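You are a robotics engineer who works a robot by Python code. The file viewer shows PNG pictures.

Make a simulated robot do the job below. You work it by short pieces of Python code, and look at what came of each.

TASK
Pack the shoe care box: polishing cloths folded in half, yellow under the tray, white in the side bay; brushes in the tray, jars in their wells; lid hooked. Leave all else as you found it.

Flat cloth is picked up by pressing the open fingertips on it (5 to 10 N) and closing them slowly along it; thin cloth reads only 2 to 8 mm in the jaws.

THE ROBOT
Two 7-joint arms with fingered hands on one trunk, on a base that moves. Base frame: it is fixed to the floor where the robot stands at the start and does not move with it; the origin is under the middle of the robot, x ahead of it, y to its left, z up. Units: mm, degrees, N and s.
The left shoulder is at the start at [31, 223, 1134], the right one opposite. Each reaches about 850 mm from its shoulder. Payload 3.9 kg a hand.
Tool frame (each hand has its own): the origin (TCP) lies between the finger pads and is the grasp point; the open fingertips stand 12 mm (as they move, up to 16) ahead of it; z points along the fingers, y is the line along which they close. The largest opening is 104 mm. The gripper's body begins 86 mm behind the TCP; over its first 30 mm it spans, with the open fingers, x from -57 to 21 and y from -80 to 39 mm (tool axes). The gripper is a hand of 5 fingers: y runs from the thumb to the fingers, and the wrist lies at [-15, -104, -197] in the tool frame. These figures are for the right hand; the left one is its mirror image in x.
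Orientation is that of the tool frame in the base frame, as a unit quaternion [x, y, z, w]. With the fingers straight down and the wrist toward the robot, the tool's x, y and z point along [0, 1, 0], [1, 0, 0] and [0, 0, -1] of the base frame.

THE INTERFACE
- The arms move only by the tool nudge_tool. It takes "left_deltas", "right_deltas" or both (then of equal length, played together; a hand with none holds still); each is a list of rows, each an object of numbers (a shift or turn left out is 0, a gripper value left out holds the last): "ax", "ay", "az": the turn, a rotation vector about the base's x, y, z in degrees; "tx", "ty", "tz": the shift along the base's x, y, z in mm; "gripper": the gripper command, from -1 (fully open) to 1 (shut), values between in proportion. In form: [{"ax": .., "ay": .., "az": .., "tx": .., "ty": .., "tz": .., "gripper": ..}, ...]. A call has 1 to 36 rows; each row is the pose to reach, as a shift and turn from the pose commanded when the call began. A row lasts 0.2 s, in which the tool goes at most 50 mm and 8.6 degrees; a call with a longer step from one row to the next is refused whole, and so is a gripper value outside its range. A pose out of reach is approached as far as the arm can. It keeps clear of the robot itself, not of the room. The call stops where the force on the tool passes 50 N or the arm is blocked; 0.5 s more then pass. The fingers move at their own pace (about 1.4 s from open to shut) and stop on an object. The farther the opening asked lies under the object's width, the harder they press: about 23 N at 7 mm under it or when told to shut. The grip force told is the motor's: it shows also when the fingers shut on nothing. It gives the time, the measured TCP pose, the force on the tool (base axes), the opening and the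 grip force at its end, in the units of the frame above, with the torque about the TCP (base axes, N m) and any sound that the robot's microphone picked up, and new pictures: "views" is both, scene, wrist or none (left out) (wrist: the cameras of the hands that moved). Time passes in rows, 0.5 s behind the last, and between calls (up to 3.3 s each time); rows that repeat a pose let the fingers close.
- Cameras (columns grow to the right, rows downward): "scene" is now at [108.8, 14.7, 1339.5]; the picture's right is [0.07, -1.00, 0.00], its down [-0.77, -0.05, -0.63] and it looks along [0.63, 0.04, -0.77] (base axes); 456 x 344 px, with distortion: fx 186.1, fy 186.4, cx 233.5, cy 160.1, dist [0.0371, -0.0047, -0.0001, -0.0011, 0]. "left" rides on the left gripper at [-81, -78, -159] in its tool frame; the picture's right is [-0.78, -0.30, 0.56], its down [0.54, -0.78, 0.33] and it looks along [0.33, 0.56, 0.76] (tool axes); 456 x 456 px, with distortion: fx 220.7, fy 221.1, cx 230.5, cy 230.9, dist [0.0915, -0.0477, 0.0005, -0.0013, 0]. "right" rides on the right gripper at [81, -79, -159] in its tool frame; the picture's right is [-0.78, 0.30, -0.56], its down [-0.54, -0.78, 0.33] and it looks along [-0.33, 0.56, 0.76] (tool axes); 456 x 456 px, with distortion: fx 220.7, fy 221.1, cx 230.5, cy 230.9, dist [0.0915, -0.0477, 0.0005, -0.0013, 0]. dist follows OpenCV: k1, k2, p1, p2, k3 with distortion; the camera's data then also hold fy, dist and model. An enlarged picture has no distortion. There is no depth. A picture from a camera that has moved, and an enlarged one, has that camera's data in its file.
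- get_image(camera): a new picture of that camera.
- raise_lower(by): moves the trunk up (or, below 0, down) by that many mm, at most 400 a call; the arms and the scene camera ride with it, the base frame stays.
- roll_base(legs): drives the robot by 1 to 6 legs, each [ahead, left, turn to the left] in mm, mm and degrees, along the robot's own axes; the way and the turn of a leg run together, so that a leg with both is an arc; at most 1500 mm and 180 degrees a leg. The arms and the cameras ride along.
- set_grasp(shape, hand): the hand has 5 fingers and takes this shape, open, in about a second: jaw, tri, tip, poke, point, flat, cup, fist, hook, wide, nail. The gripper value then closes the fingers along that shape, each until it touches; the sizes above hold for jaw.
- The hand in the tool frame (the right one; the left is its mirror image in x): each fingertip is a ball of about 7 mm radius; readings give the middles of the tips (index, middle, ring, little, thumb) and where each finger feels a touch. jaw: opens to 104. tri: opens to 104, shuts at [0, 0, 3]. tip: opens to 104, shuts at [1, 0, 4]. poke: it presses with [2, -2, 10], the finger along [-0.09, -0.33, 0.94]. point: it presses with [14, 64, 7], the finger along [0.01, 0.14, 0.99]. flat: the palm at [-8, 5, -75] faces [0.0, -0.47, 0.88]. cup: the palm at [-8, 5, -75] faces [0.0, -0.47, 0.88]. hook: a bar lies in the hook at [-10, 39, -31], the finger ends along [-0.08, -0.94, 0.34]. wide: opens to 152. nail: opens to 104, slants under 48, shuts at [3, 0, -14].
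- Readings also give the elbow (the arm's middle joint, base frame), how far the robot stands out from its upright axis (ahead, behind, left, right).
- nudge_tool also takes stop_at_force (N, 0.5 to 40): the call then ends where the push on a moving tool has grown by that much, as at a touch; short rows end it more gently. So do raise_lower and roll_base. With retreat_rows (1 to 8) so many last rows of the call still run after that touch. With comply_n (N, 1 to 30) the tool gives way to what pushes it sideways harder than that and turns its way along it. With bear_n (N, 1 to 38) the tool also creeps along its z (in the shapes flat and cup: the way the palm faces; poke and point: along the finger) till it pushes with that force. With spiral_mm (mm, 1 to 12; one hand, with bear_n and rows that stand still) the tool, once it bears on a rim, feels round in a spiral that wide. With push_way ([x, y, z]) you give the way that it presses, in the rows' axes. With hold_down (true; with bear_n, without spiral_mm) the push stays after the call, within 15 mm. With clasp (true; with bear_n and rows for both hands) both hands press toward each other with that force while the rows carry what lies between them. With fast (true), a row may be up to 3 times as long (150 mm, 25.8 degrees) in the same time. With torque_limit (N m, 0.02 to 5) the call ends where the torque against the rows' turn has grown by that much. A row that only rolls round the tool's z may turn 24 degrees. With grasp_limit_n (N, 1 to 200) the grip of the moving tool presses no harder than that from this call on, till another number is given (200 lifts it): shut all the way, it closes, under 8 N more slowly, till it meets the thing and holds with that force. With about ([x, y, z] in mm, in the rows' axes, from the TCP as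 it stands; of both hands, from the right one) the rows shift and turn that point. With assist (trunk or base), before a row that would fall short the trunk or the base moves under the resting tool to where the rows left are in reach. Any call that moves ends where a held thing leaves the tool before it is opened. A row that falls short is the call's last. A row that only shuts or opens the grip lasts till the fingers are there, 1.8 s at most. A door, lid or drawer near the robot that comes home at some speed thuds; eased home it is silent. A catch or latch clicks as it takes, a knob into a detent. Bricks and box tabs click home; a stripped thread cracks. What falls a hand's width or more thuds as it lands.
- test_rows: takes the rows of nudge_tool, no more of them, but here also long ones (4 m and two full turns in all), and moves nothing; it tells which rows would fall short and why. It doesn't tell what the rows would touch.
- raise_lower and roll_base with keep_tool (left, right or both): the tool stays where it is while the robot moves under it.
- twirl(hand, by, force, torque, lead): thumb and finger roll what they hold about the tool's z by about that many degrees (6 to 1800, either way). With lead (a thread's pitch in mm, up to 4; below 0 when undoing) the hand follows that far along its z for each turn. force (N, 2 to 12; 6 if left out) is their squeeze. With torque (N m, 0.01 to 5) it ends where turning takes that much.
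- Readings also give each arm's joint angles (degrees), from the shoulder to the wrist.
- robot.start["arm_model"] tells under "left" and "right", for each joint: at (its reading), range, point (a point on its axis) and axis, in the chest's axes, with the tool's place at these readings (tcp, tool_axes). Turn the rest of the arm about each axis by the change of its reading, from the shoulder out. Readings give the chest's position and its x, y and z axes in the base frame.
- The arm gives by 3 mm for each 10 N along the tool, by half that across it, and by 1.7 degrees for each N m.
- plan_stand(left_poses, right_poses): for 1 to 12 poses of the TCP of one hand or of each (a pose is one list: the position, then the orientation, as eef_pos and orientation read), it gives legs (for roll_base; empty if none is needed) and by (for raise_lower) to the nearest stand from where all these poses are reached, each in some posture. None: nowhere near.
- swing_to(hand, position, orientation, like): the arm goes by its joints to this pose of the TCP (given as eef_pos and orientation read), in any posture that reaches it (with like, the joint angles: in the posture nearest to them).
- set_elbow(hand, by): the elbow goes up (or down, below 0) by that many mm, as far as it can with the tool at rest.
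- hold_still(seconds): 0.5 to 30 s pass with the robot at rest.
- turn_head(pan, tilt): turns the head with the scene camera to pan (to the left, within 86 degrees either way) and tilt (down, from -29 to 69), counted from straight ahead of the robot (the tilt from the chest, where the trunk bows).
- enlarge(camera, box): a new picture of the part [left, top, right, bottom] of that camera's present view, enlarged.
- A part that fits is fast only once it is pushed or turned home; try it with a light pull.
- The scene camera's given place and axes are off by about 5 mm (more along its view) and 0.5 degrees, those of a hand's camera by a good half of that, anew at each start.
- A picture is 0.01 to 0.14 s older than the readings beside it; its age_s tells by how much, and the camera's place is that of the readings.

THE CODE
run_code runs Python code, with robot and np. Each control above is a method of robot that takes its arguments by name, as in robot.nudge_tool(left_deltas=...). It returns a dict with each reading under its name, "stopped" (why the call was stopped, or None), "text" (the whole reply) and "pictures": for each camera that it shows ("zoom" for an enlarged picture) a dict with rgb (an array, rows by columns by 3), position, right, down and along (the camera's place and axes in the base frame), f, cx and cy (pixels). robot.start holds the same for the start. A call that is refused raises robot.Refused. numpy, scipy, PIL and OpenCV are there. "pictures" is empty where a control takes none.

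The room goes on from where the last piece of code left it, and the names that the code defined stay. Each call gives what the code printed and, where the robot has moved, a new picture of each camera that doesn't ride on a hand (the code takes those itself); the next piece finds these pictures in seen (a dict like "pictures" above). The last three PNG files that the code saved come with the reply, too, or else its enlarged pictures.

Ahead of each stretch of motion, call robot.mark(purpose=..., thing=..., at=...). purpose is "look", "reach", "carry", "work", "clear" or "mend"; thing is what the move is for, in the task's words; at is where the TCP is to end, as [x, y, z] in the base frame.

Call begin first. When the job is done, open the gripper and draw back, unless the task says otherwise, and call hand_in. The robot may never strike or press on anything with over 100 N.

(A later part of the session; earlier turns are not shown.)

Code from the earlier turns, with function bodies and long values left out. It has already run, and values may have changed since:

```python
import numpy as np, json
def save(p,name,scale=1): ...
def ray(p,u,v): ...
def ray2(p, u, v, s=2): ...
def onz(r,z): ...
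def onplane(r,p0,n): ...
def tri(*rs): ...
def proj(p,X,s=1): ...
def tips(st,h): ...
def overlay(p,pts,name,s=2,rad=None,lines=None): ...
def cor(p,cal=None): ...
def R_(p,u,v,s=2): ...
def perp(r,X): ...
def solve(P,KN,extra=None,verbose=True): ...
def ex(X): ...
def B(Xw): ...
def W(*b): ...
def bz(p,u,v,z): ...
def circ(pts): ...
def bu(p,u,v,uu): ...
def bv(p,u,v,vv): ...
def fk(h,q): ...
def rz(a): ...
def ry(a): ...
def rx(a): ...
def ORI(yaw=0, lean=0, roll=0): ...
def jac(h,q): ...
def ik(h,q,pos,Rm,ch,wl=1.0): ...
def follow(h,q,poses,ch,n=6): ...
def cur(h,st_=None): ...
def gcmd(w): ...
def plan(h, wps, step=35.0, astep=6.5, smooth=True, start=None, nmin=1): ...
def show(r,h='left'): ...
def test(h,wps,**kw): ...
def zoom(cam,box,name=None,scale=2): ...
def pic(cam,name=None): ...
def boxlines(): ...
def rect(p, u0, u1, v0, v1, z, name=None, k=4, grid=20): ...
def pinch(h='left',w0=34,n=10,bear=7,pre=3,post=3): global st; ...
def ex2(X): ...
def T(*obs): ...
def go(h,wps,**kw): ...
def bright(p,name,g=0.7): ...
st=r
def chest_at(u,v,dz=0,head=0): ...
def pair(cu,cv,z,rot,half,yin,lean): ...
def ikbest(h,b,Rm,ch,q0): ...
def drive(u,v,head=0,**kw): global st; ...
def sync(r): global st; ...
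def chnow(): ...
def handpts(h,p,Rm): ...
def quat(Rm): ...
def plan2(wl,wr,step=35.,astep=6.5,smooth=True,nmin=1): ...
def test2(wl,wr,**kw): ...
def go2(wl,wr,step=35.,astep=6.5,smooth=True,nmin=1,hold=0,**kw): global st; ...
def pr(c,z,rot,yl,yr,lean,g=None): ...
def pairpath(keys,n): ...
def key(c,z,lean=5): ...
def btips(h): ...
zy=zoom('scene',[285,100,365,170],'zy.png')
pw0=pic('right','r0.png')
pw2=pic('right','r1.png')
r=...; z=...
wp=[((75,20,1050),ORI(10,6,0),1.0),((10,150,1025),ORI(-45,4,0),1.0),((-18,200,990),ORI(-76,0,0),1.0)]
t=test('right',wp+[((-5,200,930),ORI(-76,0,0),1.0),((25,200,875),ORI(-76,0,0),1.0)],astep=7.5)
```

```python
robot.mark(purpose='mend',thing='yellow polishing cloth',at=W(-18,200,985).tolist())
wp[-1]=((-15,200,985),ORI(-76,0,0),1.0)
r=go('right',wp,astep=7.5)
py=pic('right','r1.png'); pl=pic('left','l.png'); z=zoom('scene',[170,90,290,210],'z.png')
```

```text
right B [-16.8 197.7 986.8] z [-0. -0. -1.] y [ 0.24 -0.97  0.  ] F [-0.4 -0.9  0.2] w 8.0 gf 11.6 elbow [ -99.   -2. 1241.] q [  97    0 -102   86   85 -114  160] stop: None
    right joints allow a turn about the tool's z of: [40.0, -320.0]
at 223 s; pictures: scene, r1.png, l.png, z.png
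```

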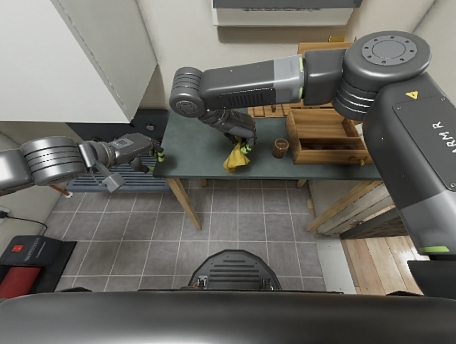

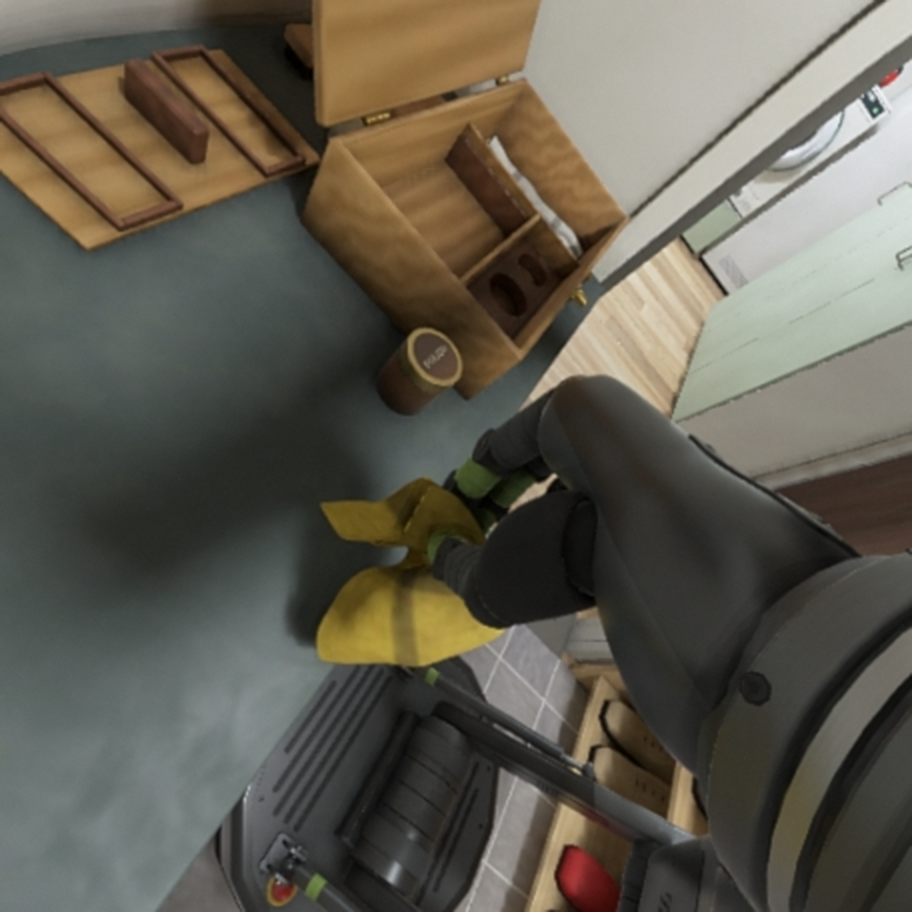

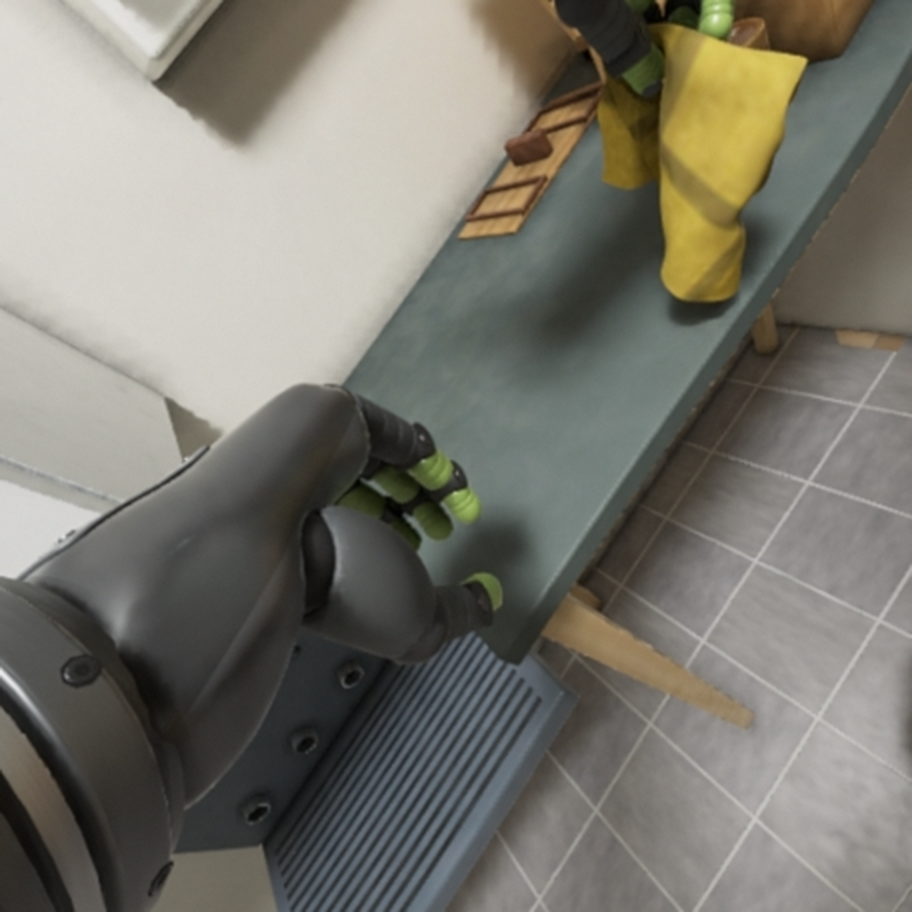

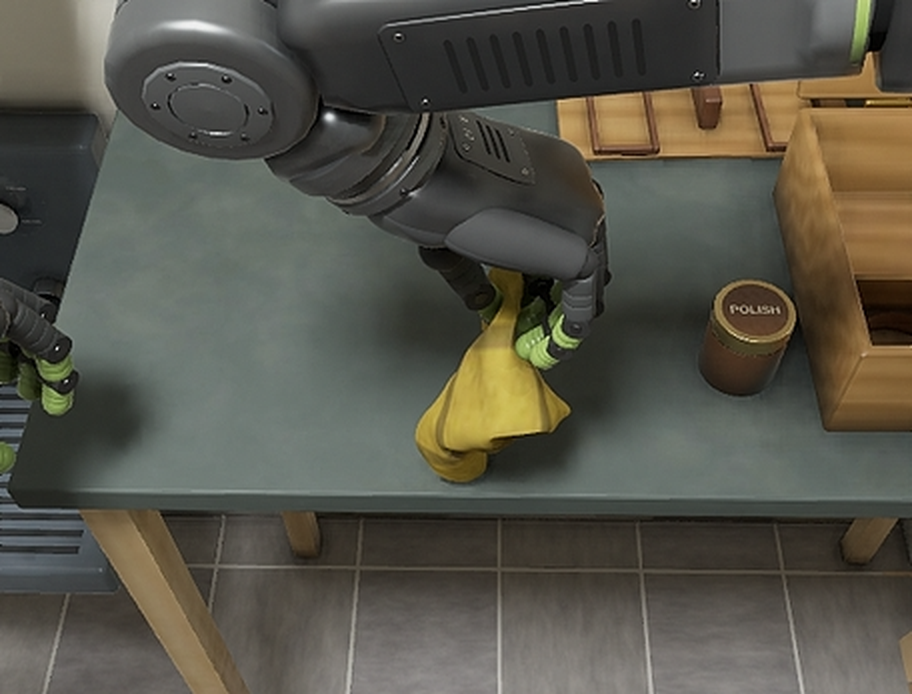

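```python
zl=zoom('left',[270,0,430,160],'zl.png'); zs=zoom('scene',[215,135,260,180],'zs.png'); zb=zoom('right',[110,0,270,100],'zb.png')
```

```text
at 223 s; pictures: zl.png, zs.png, zb.png
```

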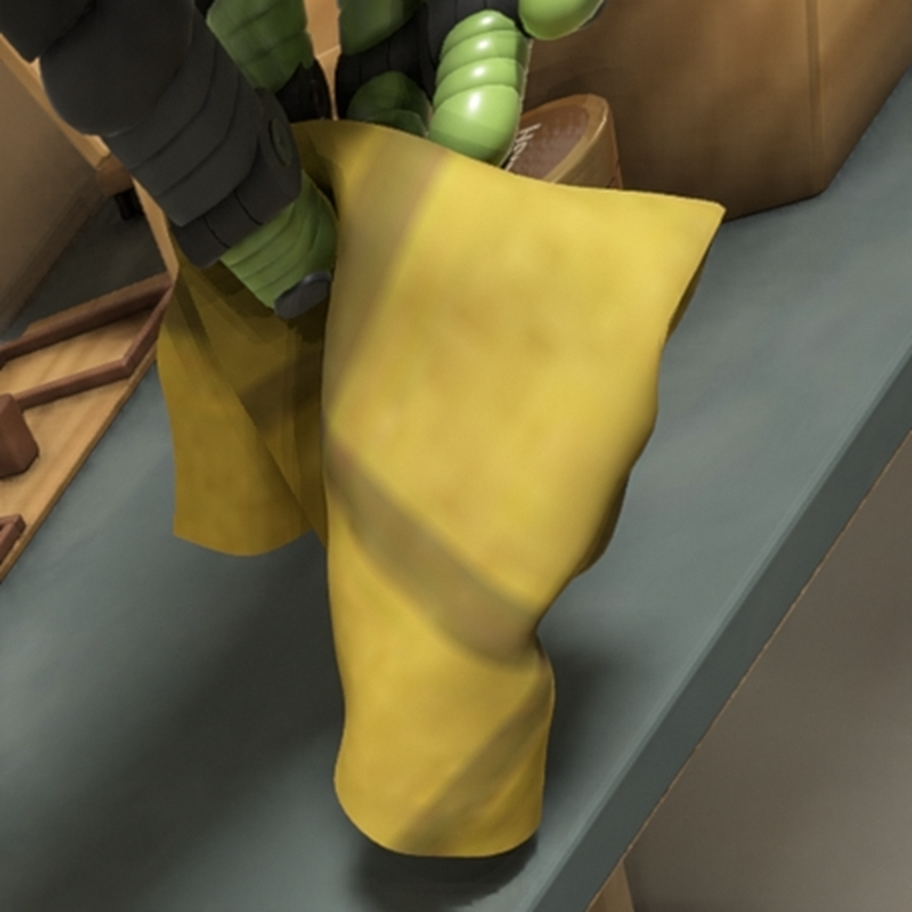

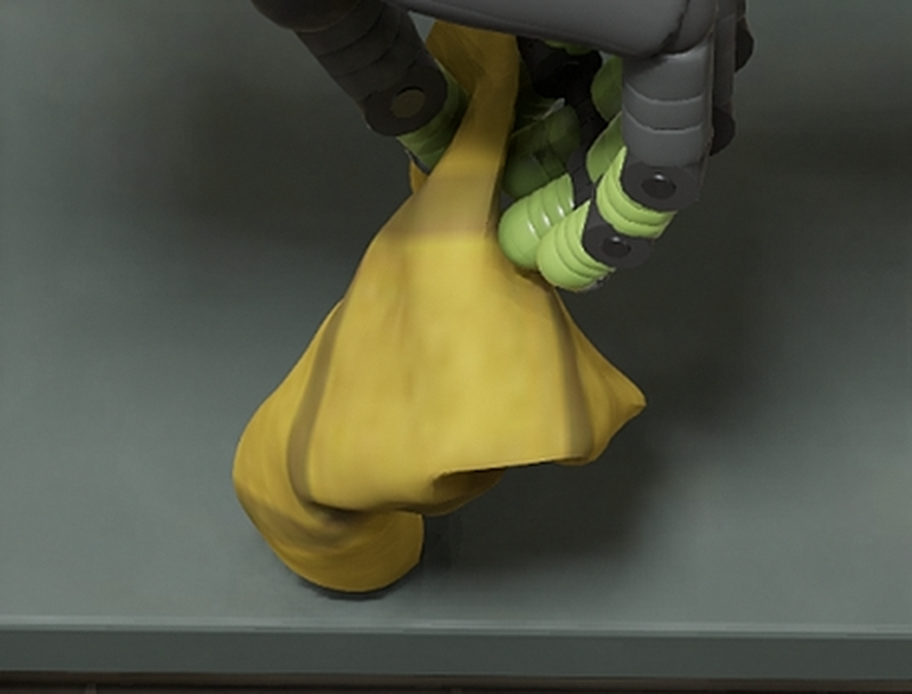

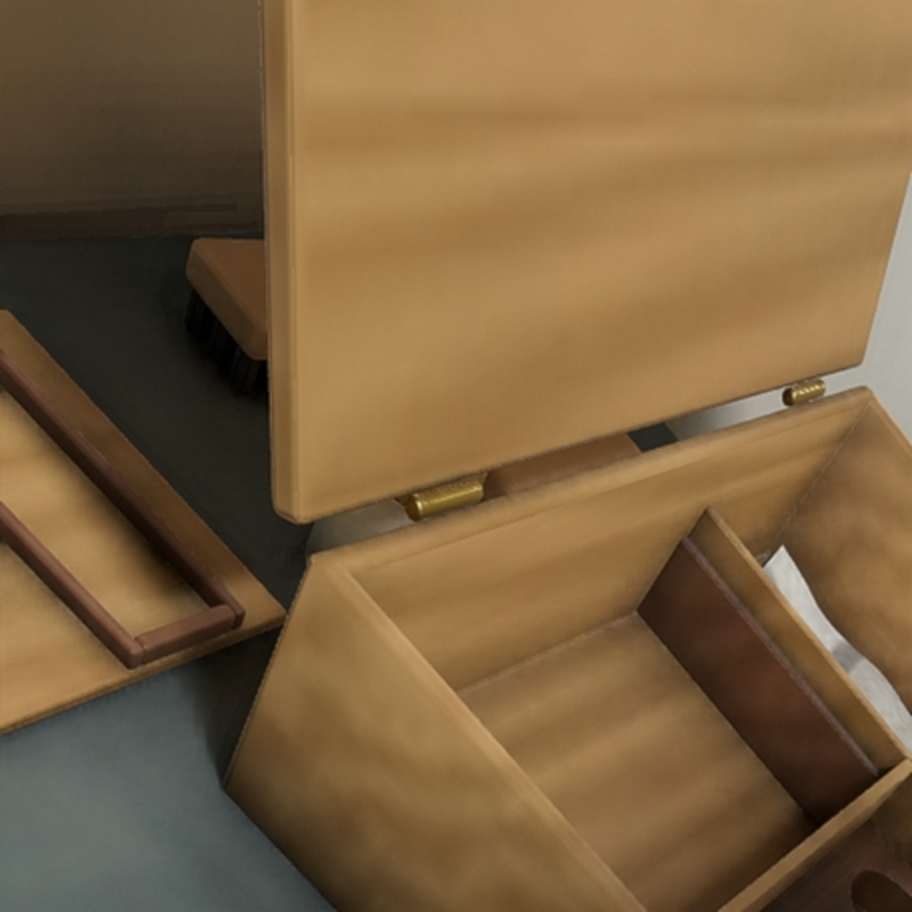

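```python
for s_ in [(440,476),(470,471),(500,468),(540,463),(585,460)]:
    print(s_,T((zl,722,206),(zs,)+s_))
for s_ in [(330,515),(380,512),(430,510),(435,485)]:
    for l_ in [(660,400),(670,335),(600,555),(540,635)]:
        x,e=T((zl,)+l_,(zs,)+s_)
        if e.max()<2.5: print(s_,l_,x,e)
print('low',T((zl,470,855),(zs,355,590)))
print(btips('right')); print(btips('left'))
print('camL',B(pl['position']).round(),'camR',B(py['position']).round())
```

```text
(440, 476) (array([-87.9, 203.4, 975.2]), array([0.2, 0.2]))
(470, 471) (array([-85. , 197.9, 972.1]), array([0.1, 0.1]))
(500, 468) (array([-82.2, 192.3, 968.9]), array([0.2, 0.2]))
(540, 463) (array([-78.2, 184.8, 964.5]), array([0.2, 0.2]))
(585, 460) (array([-73.9, 176.1, 959.5]), array([0.4, 0.4]))
(330, 515) (660, 400) [-88.  223.4 961.6] [0.3 0.3]
(330, 515) (670, 335) [-91.8 223.3 970.5] [1.7 1.7]
(330, 515) (600, 555) [-74.5 224.  937. ] [1.1 1.1]
(330, 515) (540, 635) [-63.  224.5 921. ] [0.4 0.4]
(380, 512) (660, 400) [-83.  214.3 955.2] [0.6 0.6]
(380, 512) (670, 335) [-87.1 214.4 964.6] [2. 2.]
(380, 512) (600, 555) [-68.5 214.3 929. ] [0.9 0.9]
(380, 512) (540, 635) [-56.2 214.7 911.9] [0.6 0.6]
(430, 510) (660, 400) [-77.9 205.  948.5] [0.9 0.9]
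(430, 510) (670, 335) [-82.2 205.3 958.4] [2.4 2.4]
(430, 510) (600, 555) [-62.4 204.5 920.6] [0.6 0.6]
(430, 510) (540, 635) [-49.3 204.4 902.4] [1. 1.]
(435, 485) (660, 400) [-75.1 203.7 948.7] [1.4 1.4]
(435, 485) (670, 335) [-79.5 204.  958.6] [0.2 0.2]
(435, 485) (540, 635) [-46.1 203.1 902.3] [1.5 1.5]
low (array([-35.7, 221.1, 852.9]), array([4.8, 4.8]))
[[ -9. 190. 984.]
 [-25. 185. 984.]
 [-42. 185. 985.]
 [-56. 179. 999.]
 [-18. 201. 987.]]
[[-56. 425. 954.]
 [-48. 440. 954.]
 [-39. 455. 957.]
 [-32. 466. 970.]
 [-87. 449. 949.]]
camL [-200.  420. 1098.] camR [  45.  294. 1146.]
at 223 s; pictures: none, as the robot has not moved
```

```python
wp=[((-40,195,1020),ORI(-68,8,0),1.0),((-75,190,1060),ORI(-55,15,0),1.0)]
t=test('right',wp)
q1=follow('right',st['right_joint angles'],[('a',w[0],w[1]) for w in wp],chnow())
if 'every row' in t['text']:
    robot.mark(purpose='mend',thing='yellow polishing cloth',at=W(-75,190,1060).tolist())
    r=go('right',wp,step=25)
    py=pic('right','r1.png'); pl=pic('left','l.png'); z=zoom('scene',[190,120,280,210],'z.png')
```

```text
5 rows: ['every row is in reach', 'right fingertips at the last pose, as now bent (base frame): [[343.0, 463.0, 1059.0], [332.0, 451.0, 1059.0], [316.0, 444.0, 1060.0], [304.0, 435.0, 1073.0], [331.0, 469.0, 1059.0]]']
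a          err   0.0 q [ 115   -8 -115   94   99 -105  160] elbow [-129.   35. 1328.] wrist [-112.  308. 1198.]
a          err   0.0 q [ 127  -10 -115  106  100 -102  158] elbow [-164.   49. 1388.] wrist [-183.  301. 1221.]
right B [ -73.   189.2 1057. ] z [ 0.15 -0.21 -0.97] y [ 0.56 -0.79  0.26] F [-0.3 -0.2  0.2] w 8.0 gf 11.8 elbow [-126.   25. 1335.] q [ 115   -5 -107  106   91 -115  158] stop: None
    right joints allow a turn about the tool's z of: [20.0, -310.0]
at 225 s; pictures: scene, r1.png, l.png, z.png
```

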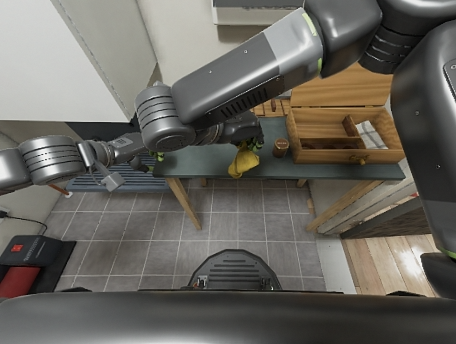

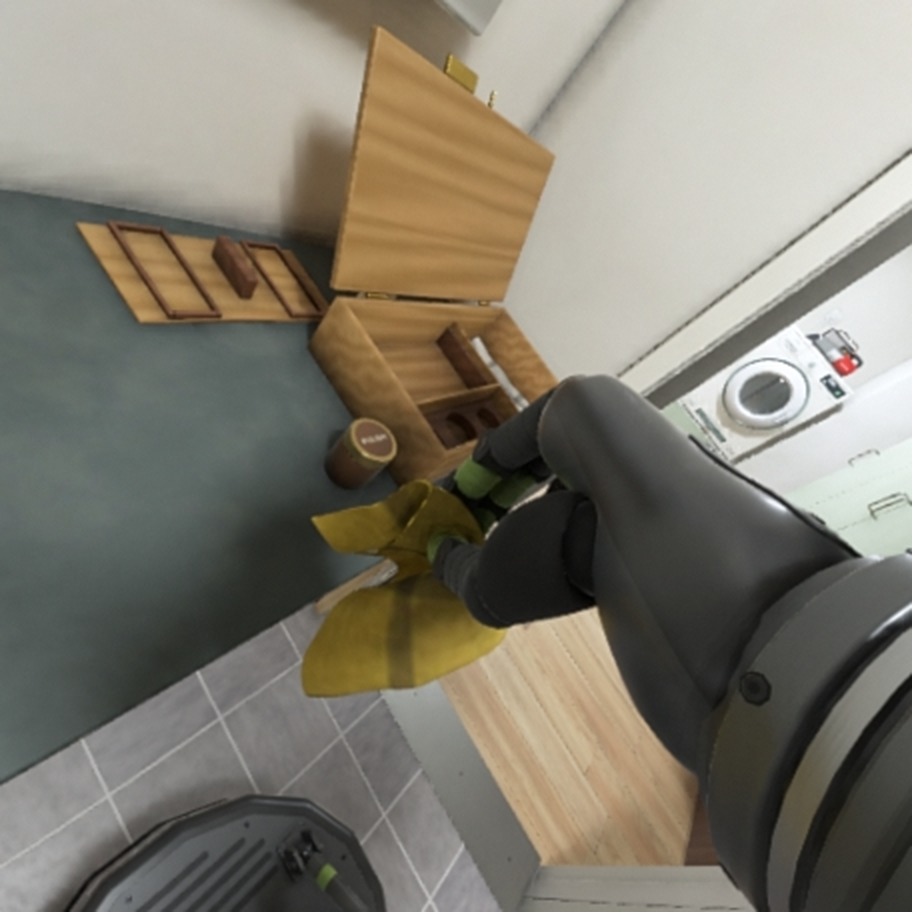

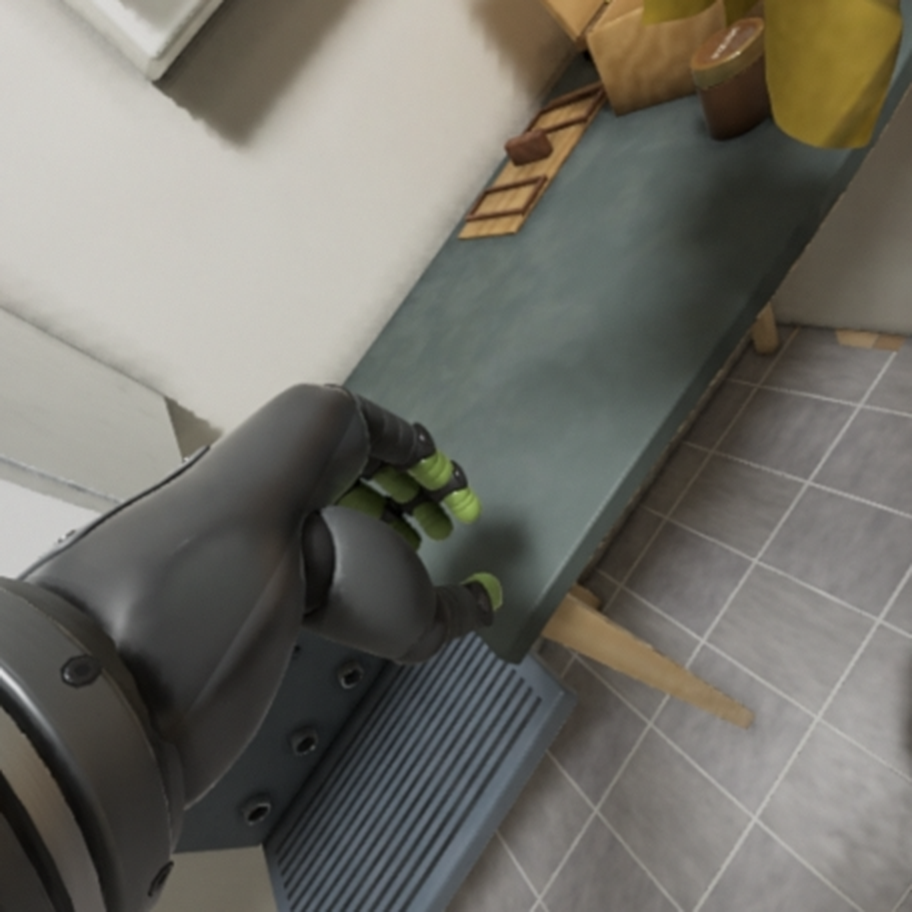

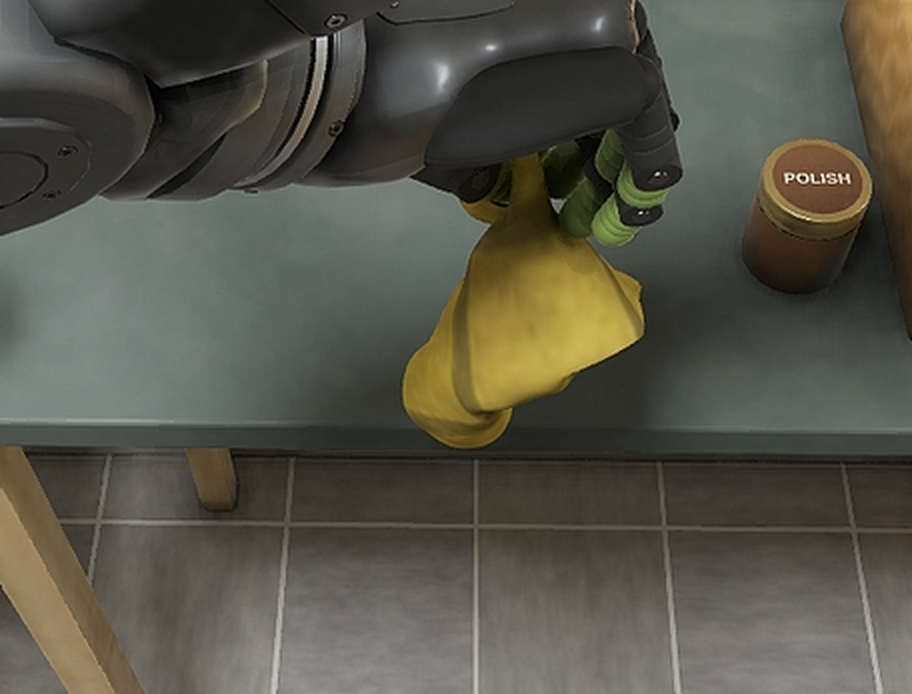

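```python
zs=zoom('scene',[215,135,270,190],'zs.png')
for pos,R in [((-150,300,930),ORI(-60,70,0)),((-160,290,940),ORI(-50,75,0)),((-170,280,960),ORI(-40,70,0))]:
    t=test('left',[(pos,R,gcmd(36))],astep=7.5)
    follow('left',st['left_joint angles'],[('a',pos,R)],chnow())
    print('cam',B(W(pos)+R@np.array([-81,-78,-159])).round())
print(st['stands out'], B(st['chest position']))
```

```text
9 rows: ['every row is in reach', 'left fingertips at the last pose, as now bent (base frame): [[248.0, 559.0, 948.0], [262.0, 569.0, 948.0], [274.0, 581.0, 949.0], [279.0, 598.0, 956.0], [245.0, 574.0, 911.0]]']
a          err   0.0 q [  61   63 -128  118 -121  -64  161] elbow [-293.  703. 1117.] wrist [-257.  495.  899.]
cam [-308.  412.  911.]
10 rows: ['every row is in reach', 'left fingertips at the last pose, as now bent (base frame): [[240.0, 549.0, 958.0], [252.0, 561.0, 958.0], [262.0, 576.0, 959.0], [264.0, 594.0, 966.0], [237.0, 561.0, 921.0]]']
a          err   0.0 q [  54   59 -127  121 -113  -73  144] elbow [-289.  690. 1088.] wrist [-297.  461.  890.]
cam [-334.  371.  906.]
9 rows: ['left hand would fall short: row 4 (row 4: joint 4 at its end (1 is at the shoulder); short by 20.0 mm and 6.0 degrees; another posture of the arm reaches the last pose; with assist the robot looks for a place from which the rows are in reach)', 'left fingertips at the last pose, as now bent (base frame): [[234.0, 538.0, 978.0], [244.0, 552.0, 978.0], [251.0, 568.0, 979.0], [250.0, 585.0, 986.0], [226.0, 551.0, 941.0]]']
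a          err   0.0 q [  50   58 -125  132 -101  -73  124] elbow [-296.  689. 1077.] wrist [-337.  427.  929.]
cam [-357.  331.  941.]
[432.0, 355.0, 616.0, 281.0] [-466.43  202.26 1208.5 ]
at 225 s; pictures: scene, zs.png
```

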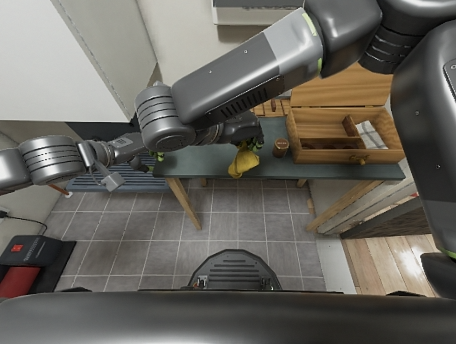

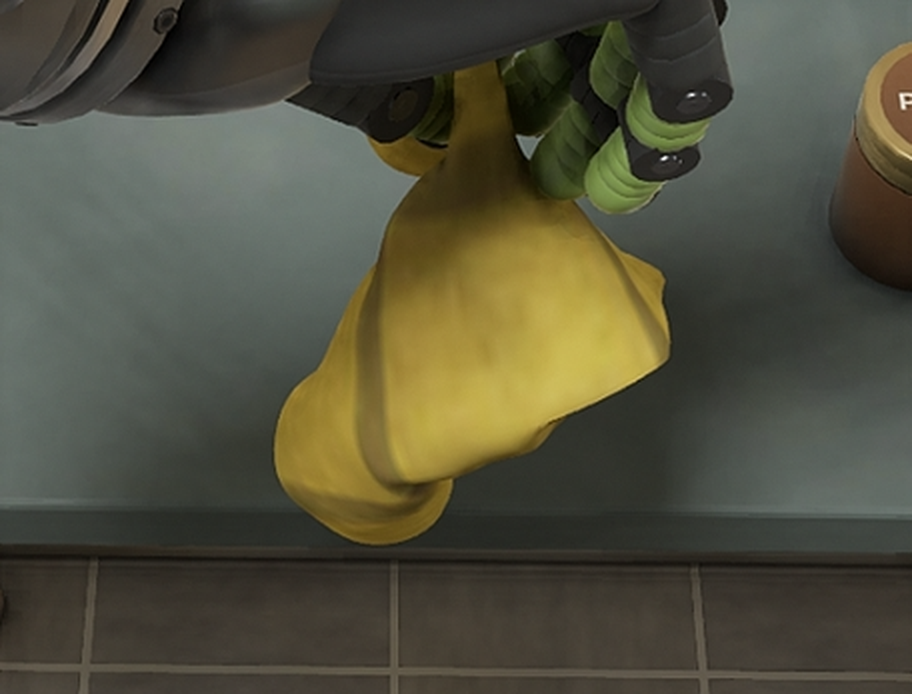

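```python
wp=[((-30,160,1010),ORI(-68,5,0),1.0),((-14,152,965),ORI(-74,0,0),1.0),((-6,175,920),ORI(-76,0,0),1.0),((4,198,882),ORI(-77,0,0),1.0)]
t=test('right',wp,step=22)
if 'every row' in t['text']:
    robot.mark(purpose='mend',thing='yellow polishing cloth',at=W(4,198,882).tolist())
    r=go('right',wp,step=22)
    py=pic('right','r1.png'); pl=pic('left','l.png'); z=zoom('scene',[195,130,275,200],'z.png')
```

```text
10 rows: ['every row is in reach', 'right fingertips at the last pose, as now bent (base frame): [[417.0, 476.0, 882.0], [401.0, 471.0, 882.0], [384.0, 468.0, 883.0], [371.0, 462.0, 896.0], [408.0, 487.0, 885.0]]']
right B [  3.6 197.2 883.6] z [ 0.  0. -1.] y [ 0.22 -0.98  0.  ] F [-0.7 -0.1 -0.8] w 8.0 gf 12.1 elbow [ -99.   20. 1181.] q [  88   -4 -109   76   77 -105  158] stop: None
    right joints allow a turn about the tool's z of: [20.0, -140.0]
at 228 s; pictures: scene, r1.png, l.png, z.png
```

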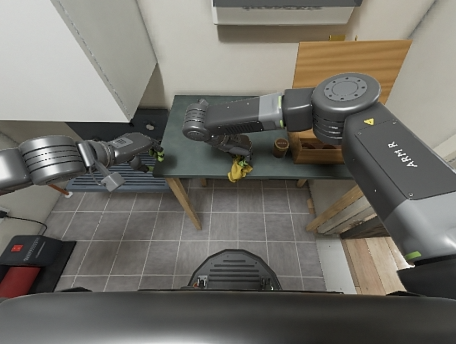

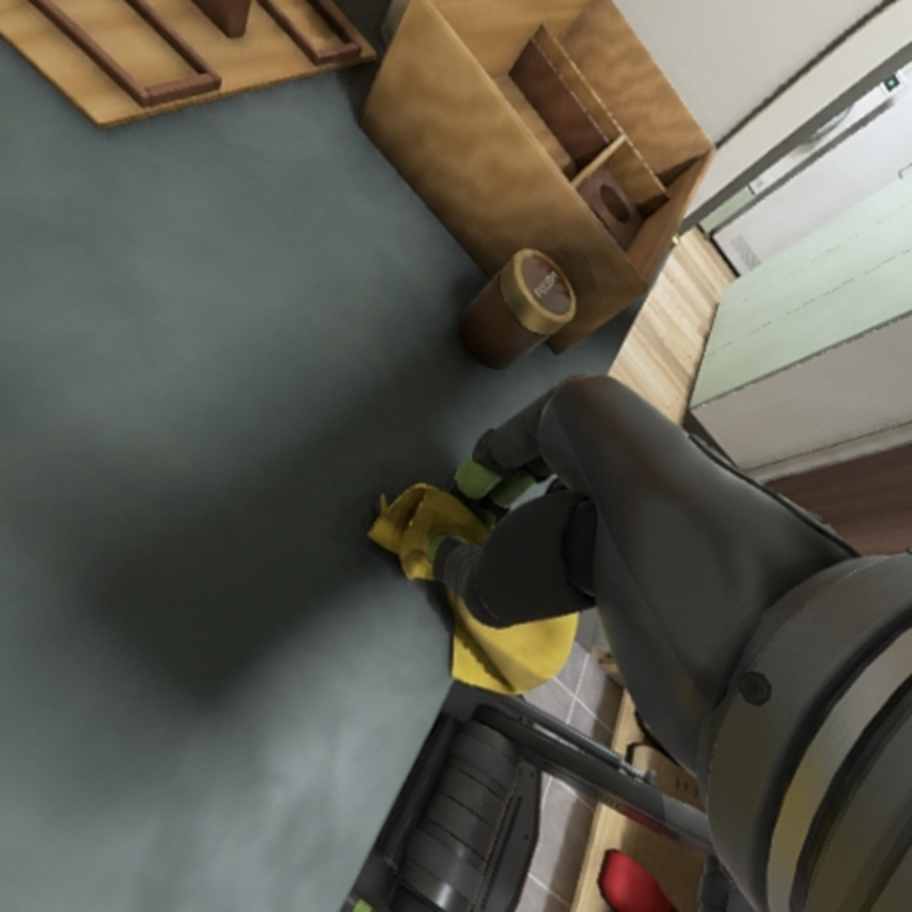

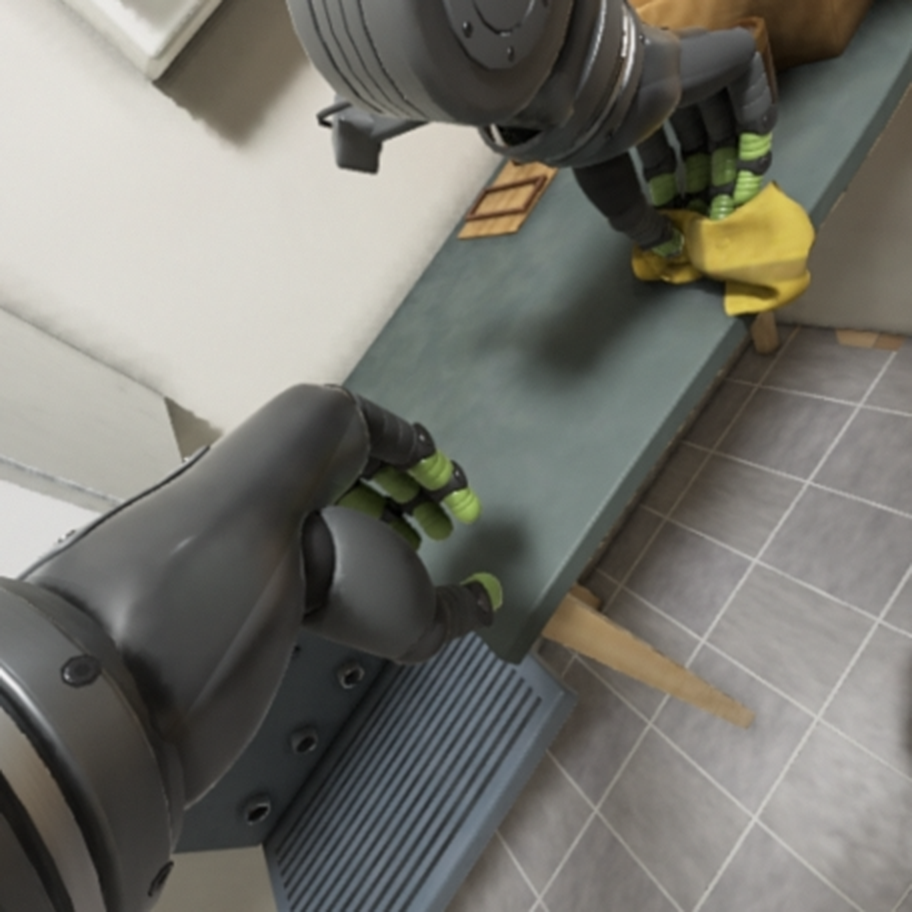

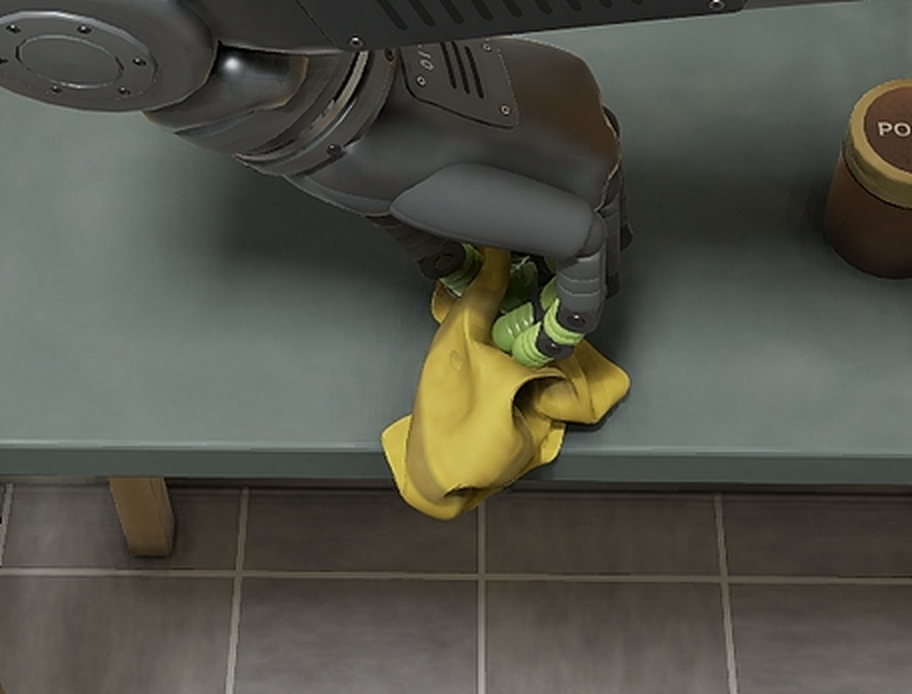

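```python
zs=zoom('scene',[220,148,262,190],'zs.png'); zl=zoom('left',[305,70,425,170],'zl.png'); zr=zoom('right',[170,225,310,365],'zr.png')
```

```text
at 228 s; pictures: zs.png, zl.png, zr.png
```

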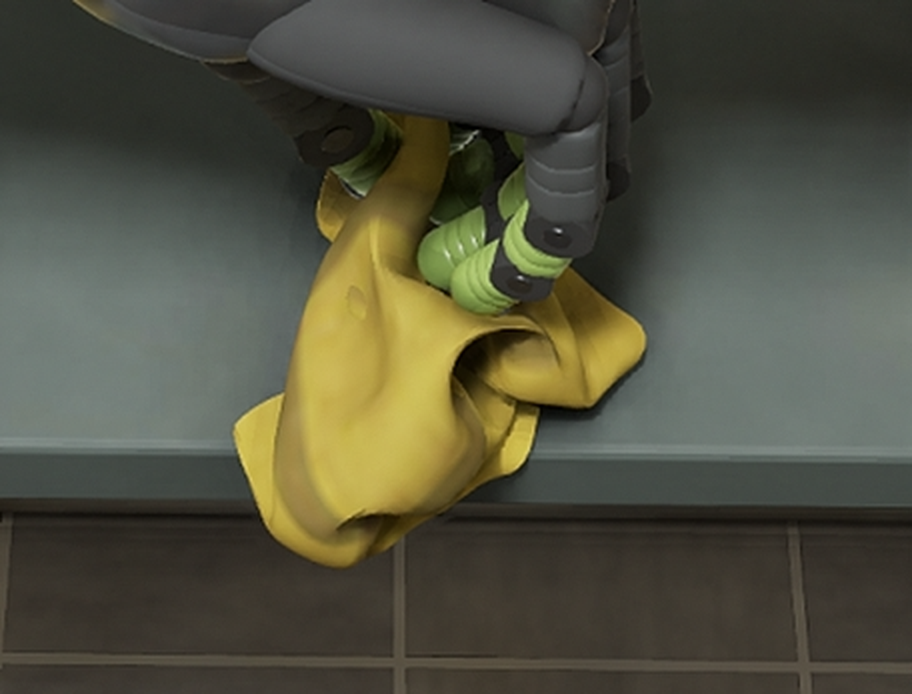

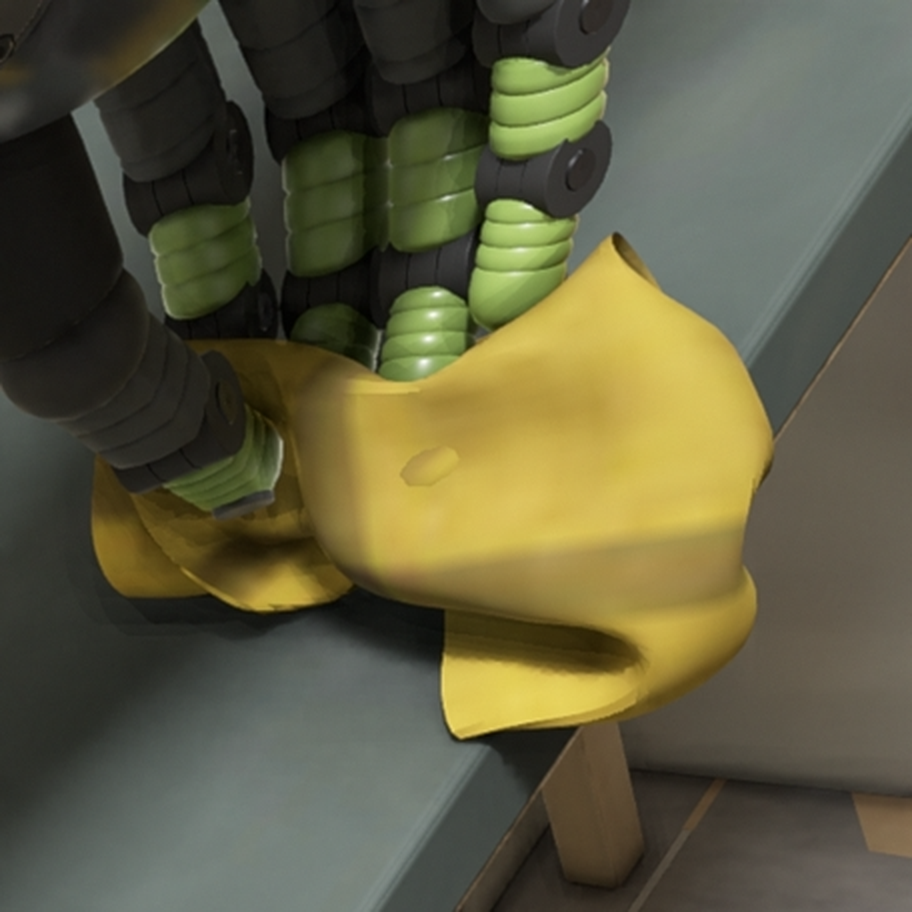

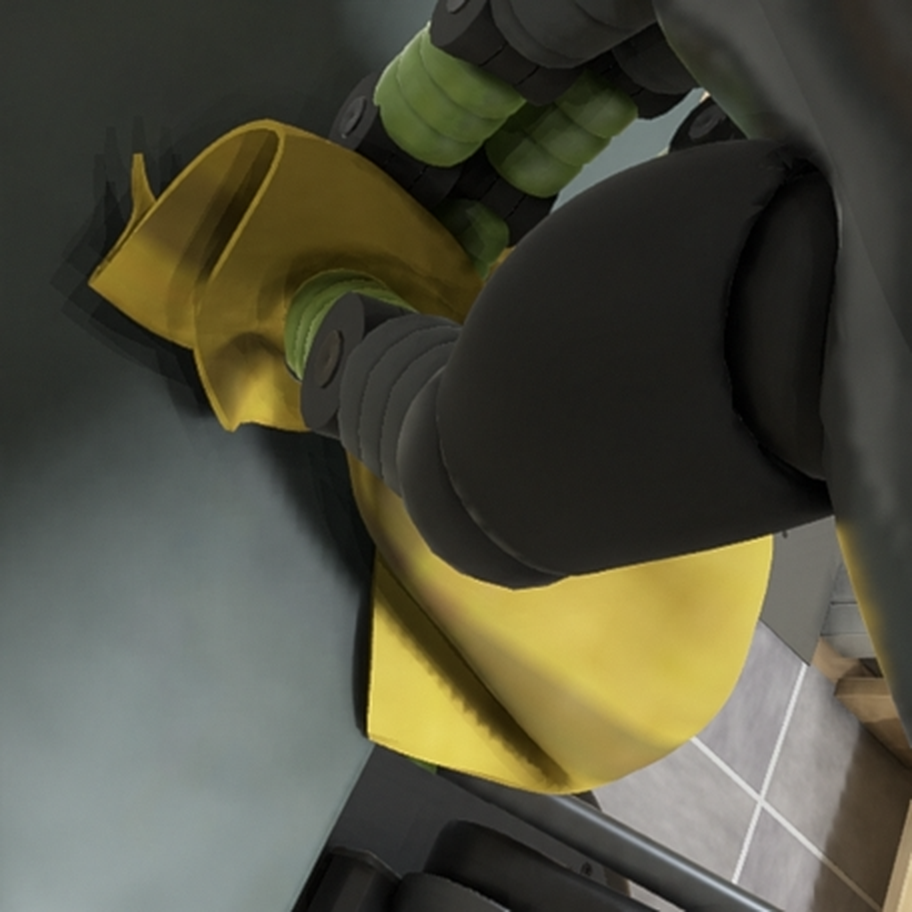

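```python
robot.mark(purpose='mend',thing='yellow polishing cloth',at=W(0,190,965).tolist())
r=go('right',[((8,197,882),ORI(-77,0,0),gcmd(30)),((10,196,915),ORI(-76,0,0),gcmd(36)),((0,188,965),ORI(-68,0,0),gcmd(36))],step=16,nmin=7)
py=pic('right','r1.png'); zs=zoom('scene',[218,146,264,192],'zs.png'); zl=zoom('left',[295,70,425,180],'zl.png')
```

```text
right B [ -1.1 189.1 966.5] z [ 0.01  0.   -1.  ] y [ 0.37 -0.93  0.  ] F [ 0.  -0.6 -0.9] w 35.5 gf 0.0 elbow [-102.   -8. 1249.] q [  99    1 -108   89   82 -106  153] stop: None
    right joints allow a turn about the tool's z of: [30.0, -120.0]
at 230 s; pictures: scene, r1.png, zs.png, zl.png
```

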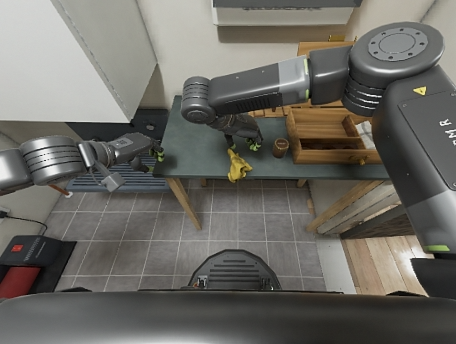

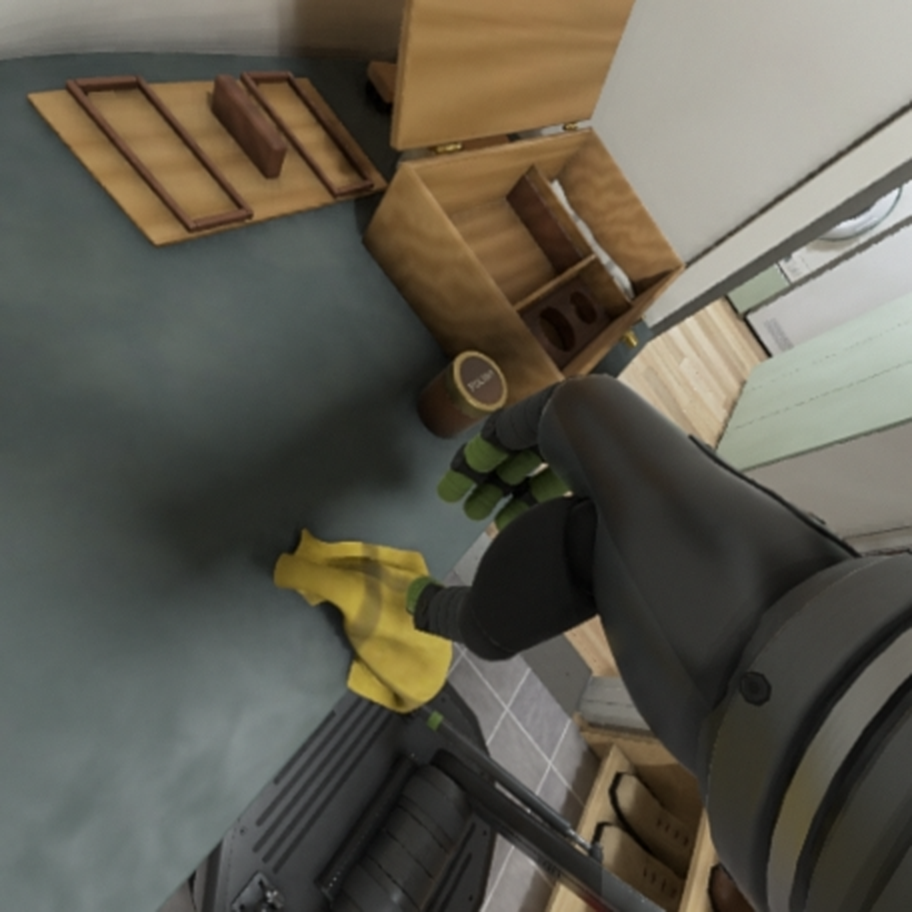

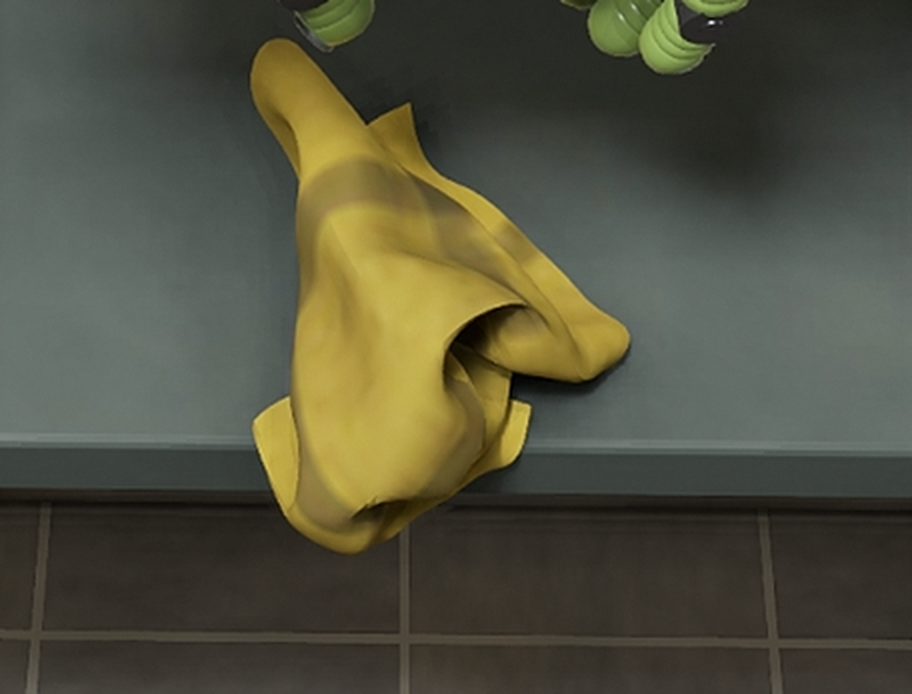

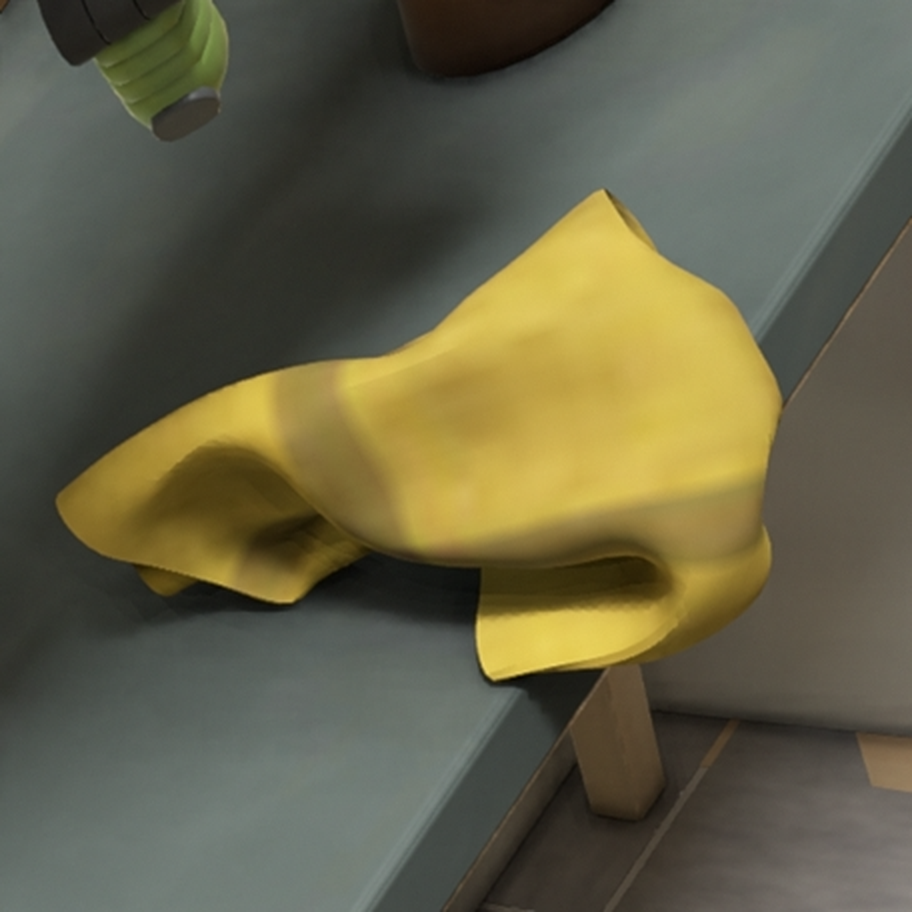

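```python
edge_s=[(528,304),(510,304),(490,309),(470,320),(452,335),(443,360),(445,385),(458,420),(545,330),(552,350)]
for s_ in edge_s:
    best=None
    for l_ in [(603,190),(612,205),(625,225),(640,240),(655,255),(690,275),(620,200),(636,220)]:
        x,e=T((zl,)+l_,(zs,)+s_)
        if best is None or e.max()<best[0]: best=(e.max(),l_,x)
    print(s_,best)
print('stripe',T((zl,305,368),(zs,360,185)),'tip',T((zl,58,500),(zs,278,42)),'flap',T((zl,493,680),(zs,253,425)),'front',T((zl,762,490),(zs,352,517)))
zs2=zoom('scene',[232,160,254,180],'zs2.png')
```

```text
(528, 304) (np.float64(0.1), (603, 190), array([-43.6, 172.4, 902.3]))
(510, 304) (np.float64(0.3), (603, 190), array([-46. , 176.5, 905.6]))
(490, 309) (np.float64(0.0), (603, 190), array([-49.1, 180.9, 909.1]))
(470, 320) (np.float64(0.2), (612, 205), array([-52.6, 185.3, 909.8]))
(452, 335) (np.float64(0.3), (625, 225), array([-56.2, 189. , 909.2]))
(443, 360) (np.float64(0.7), (640, 240), array([-60. , 190.9, 907.5]))
(445, 385) (np.float64(1.1), (690, 275), array([-64.1, 190.2, 900.6]))
(458, 420) (np.float64(2.7), (690, 275), array([-66. , 187.7, 896.8]))
(545, 330) (np.float64(0.1), (625, 225), array([-43.4, 168.1, 891.9]))
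(552, 350) (np.float64(0.7), (640, 240), array([-44.8, 166.4, 887. ]))
stripe (array([-13.4, 208.6, 903.4]), array([0.4, 0.4])) tip (array([ 33.7, 227.7, 892.1]), array([0.3, 0.3])) flap (array([-48. , 232. , 855.9]), array([0.5, 0.5])) front (array([-81.8, 209.5, 877. ]), array([0., 0.]))
at 230 s; pictures: zs2.png
```

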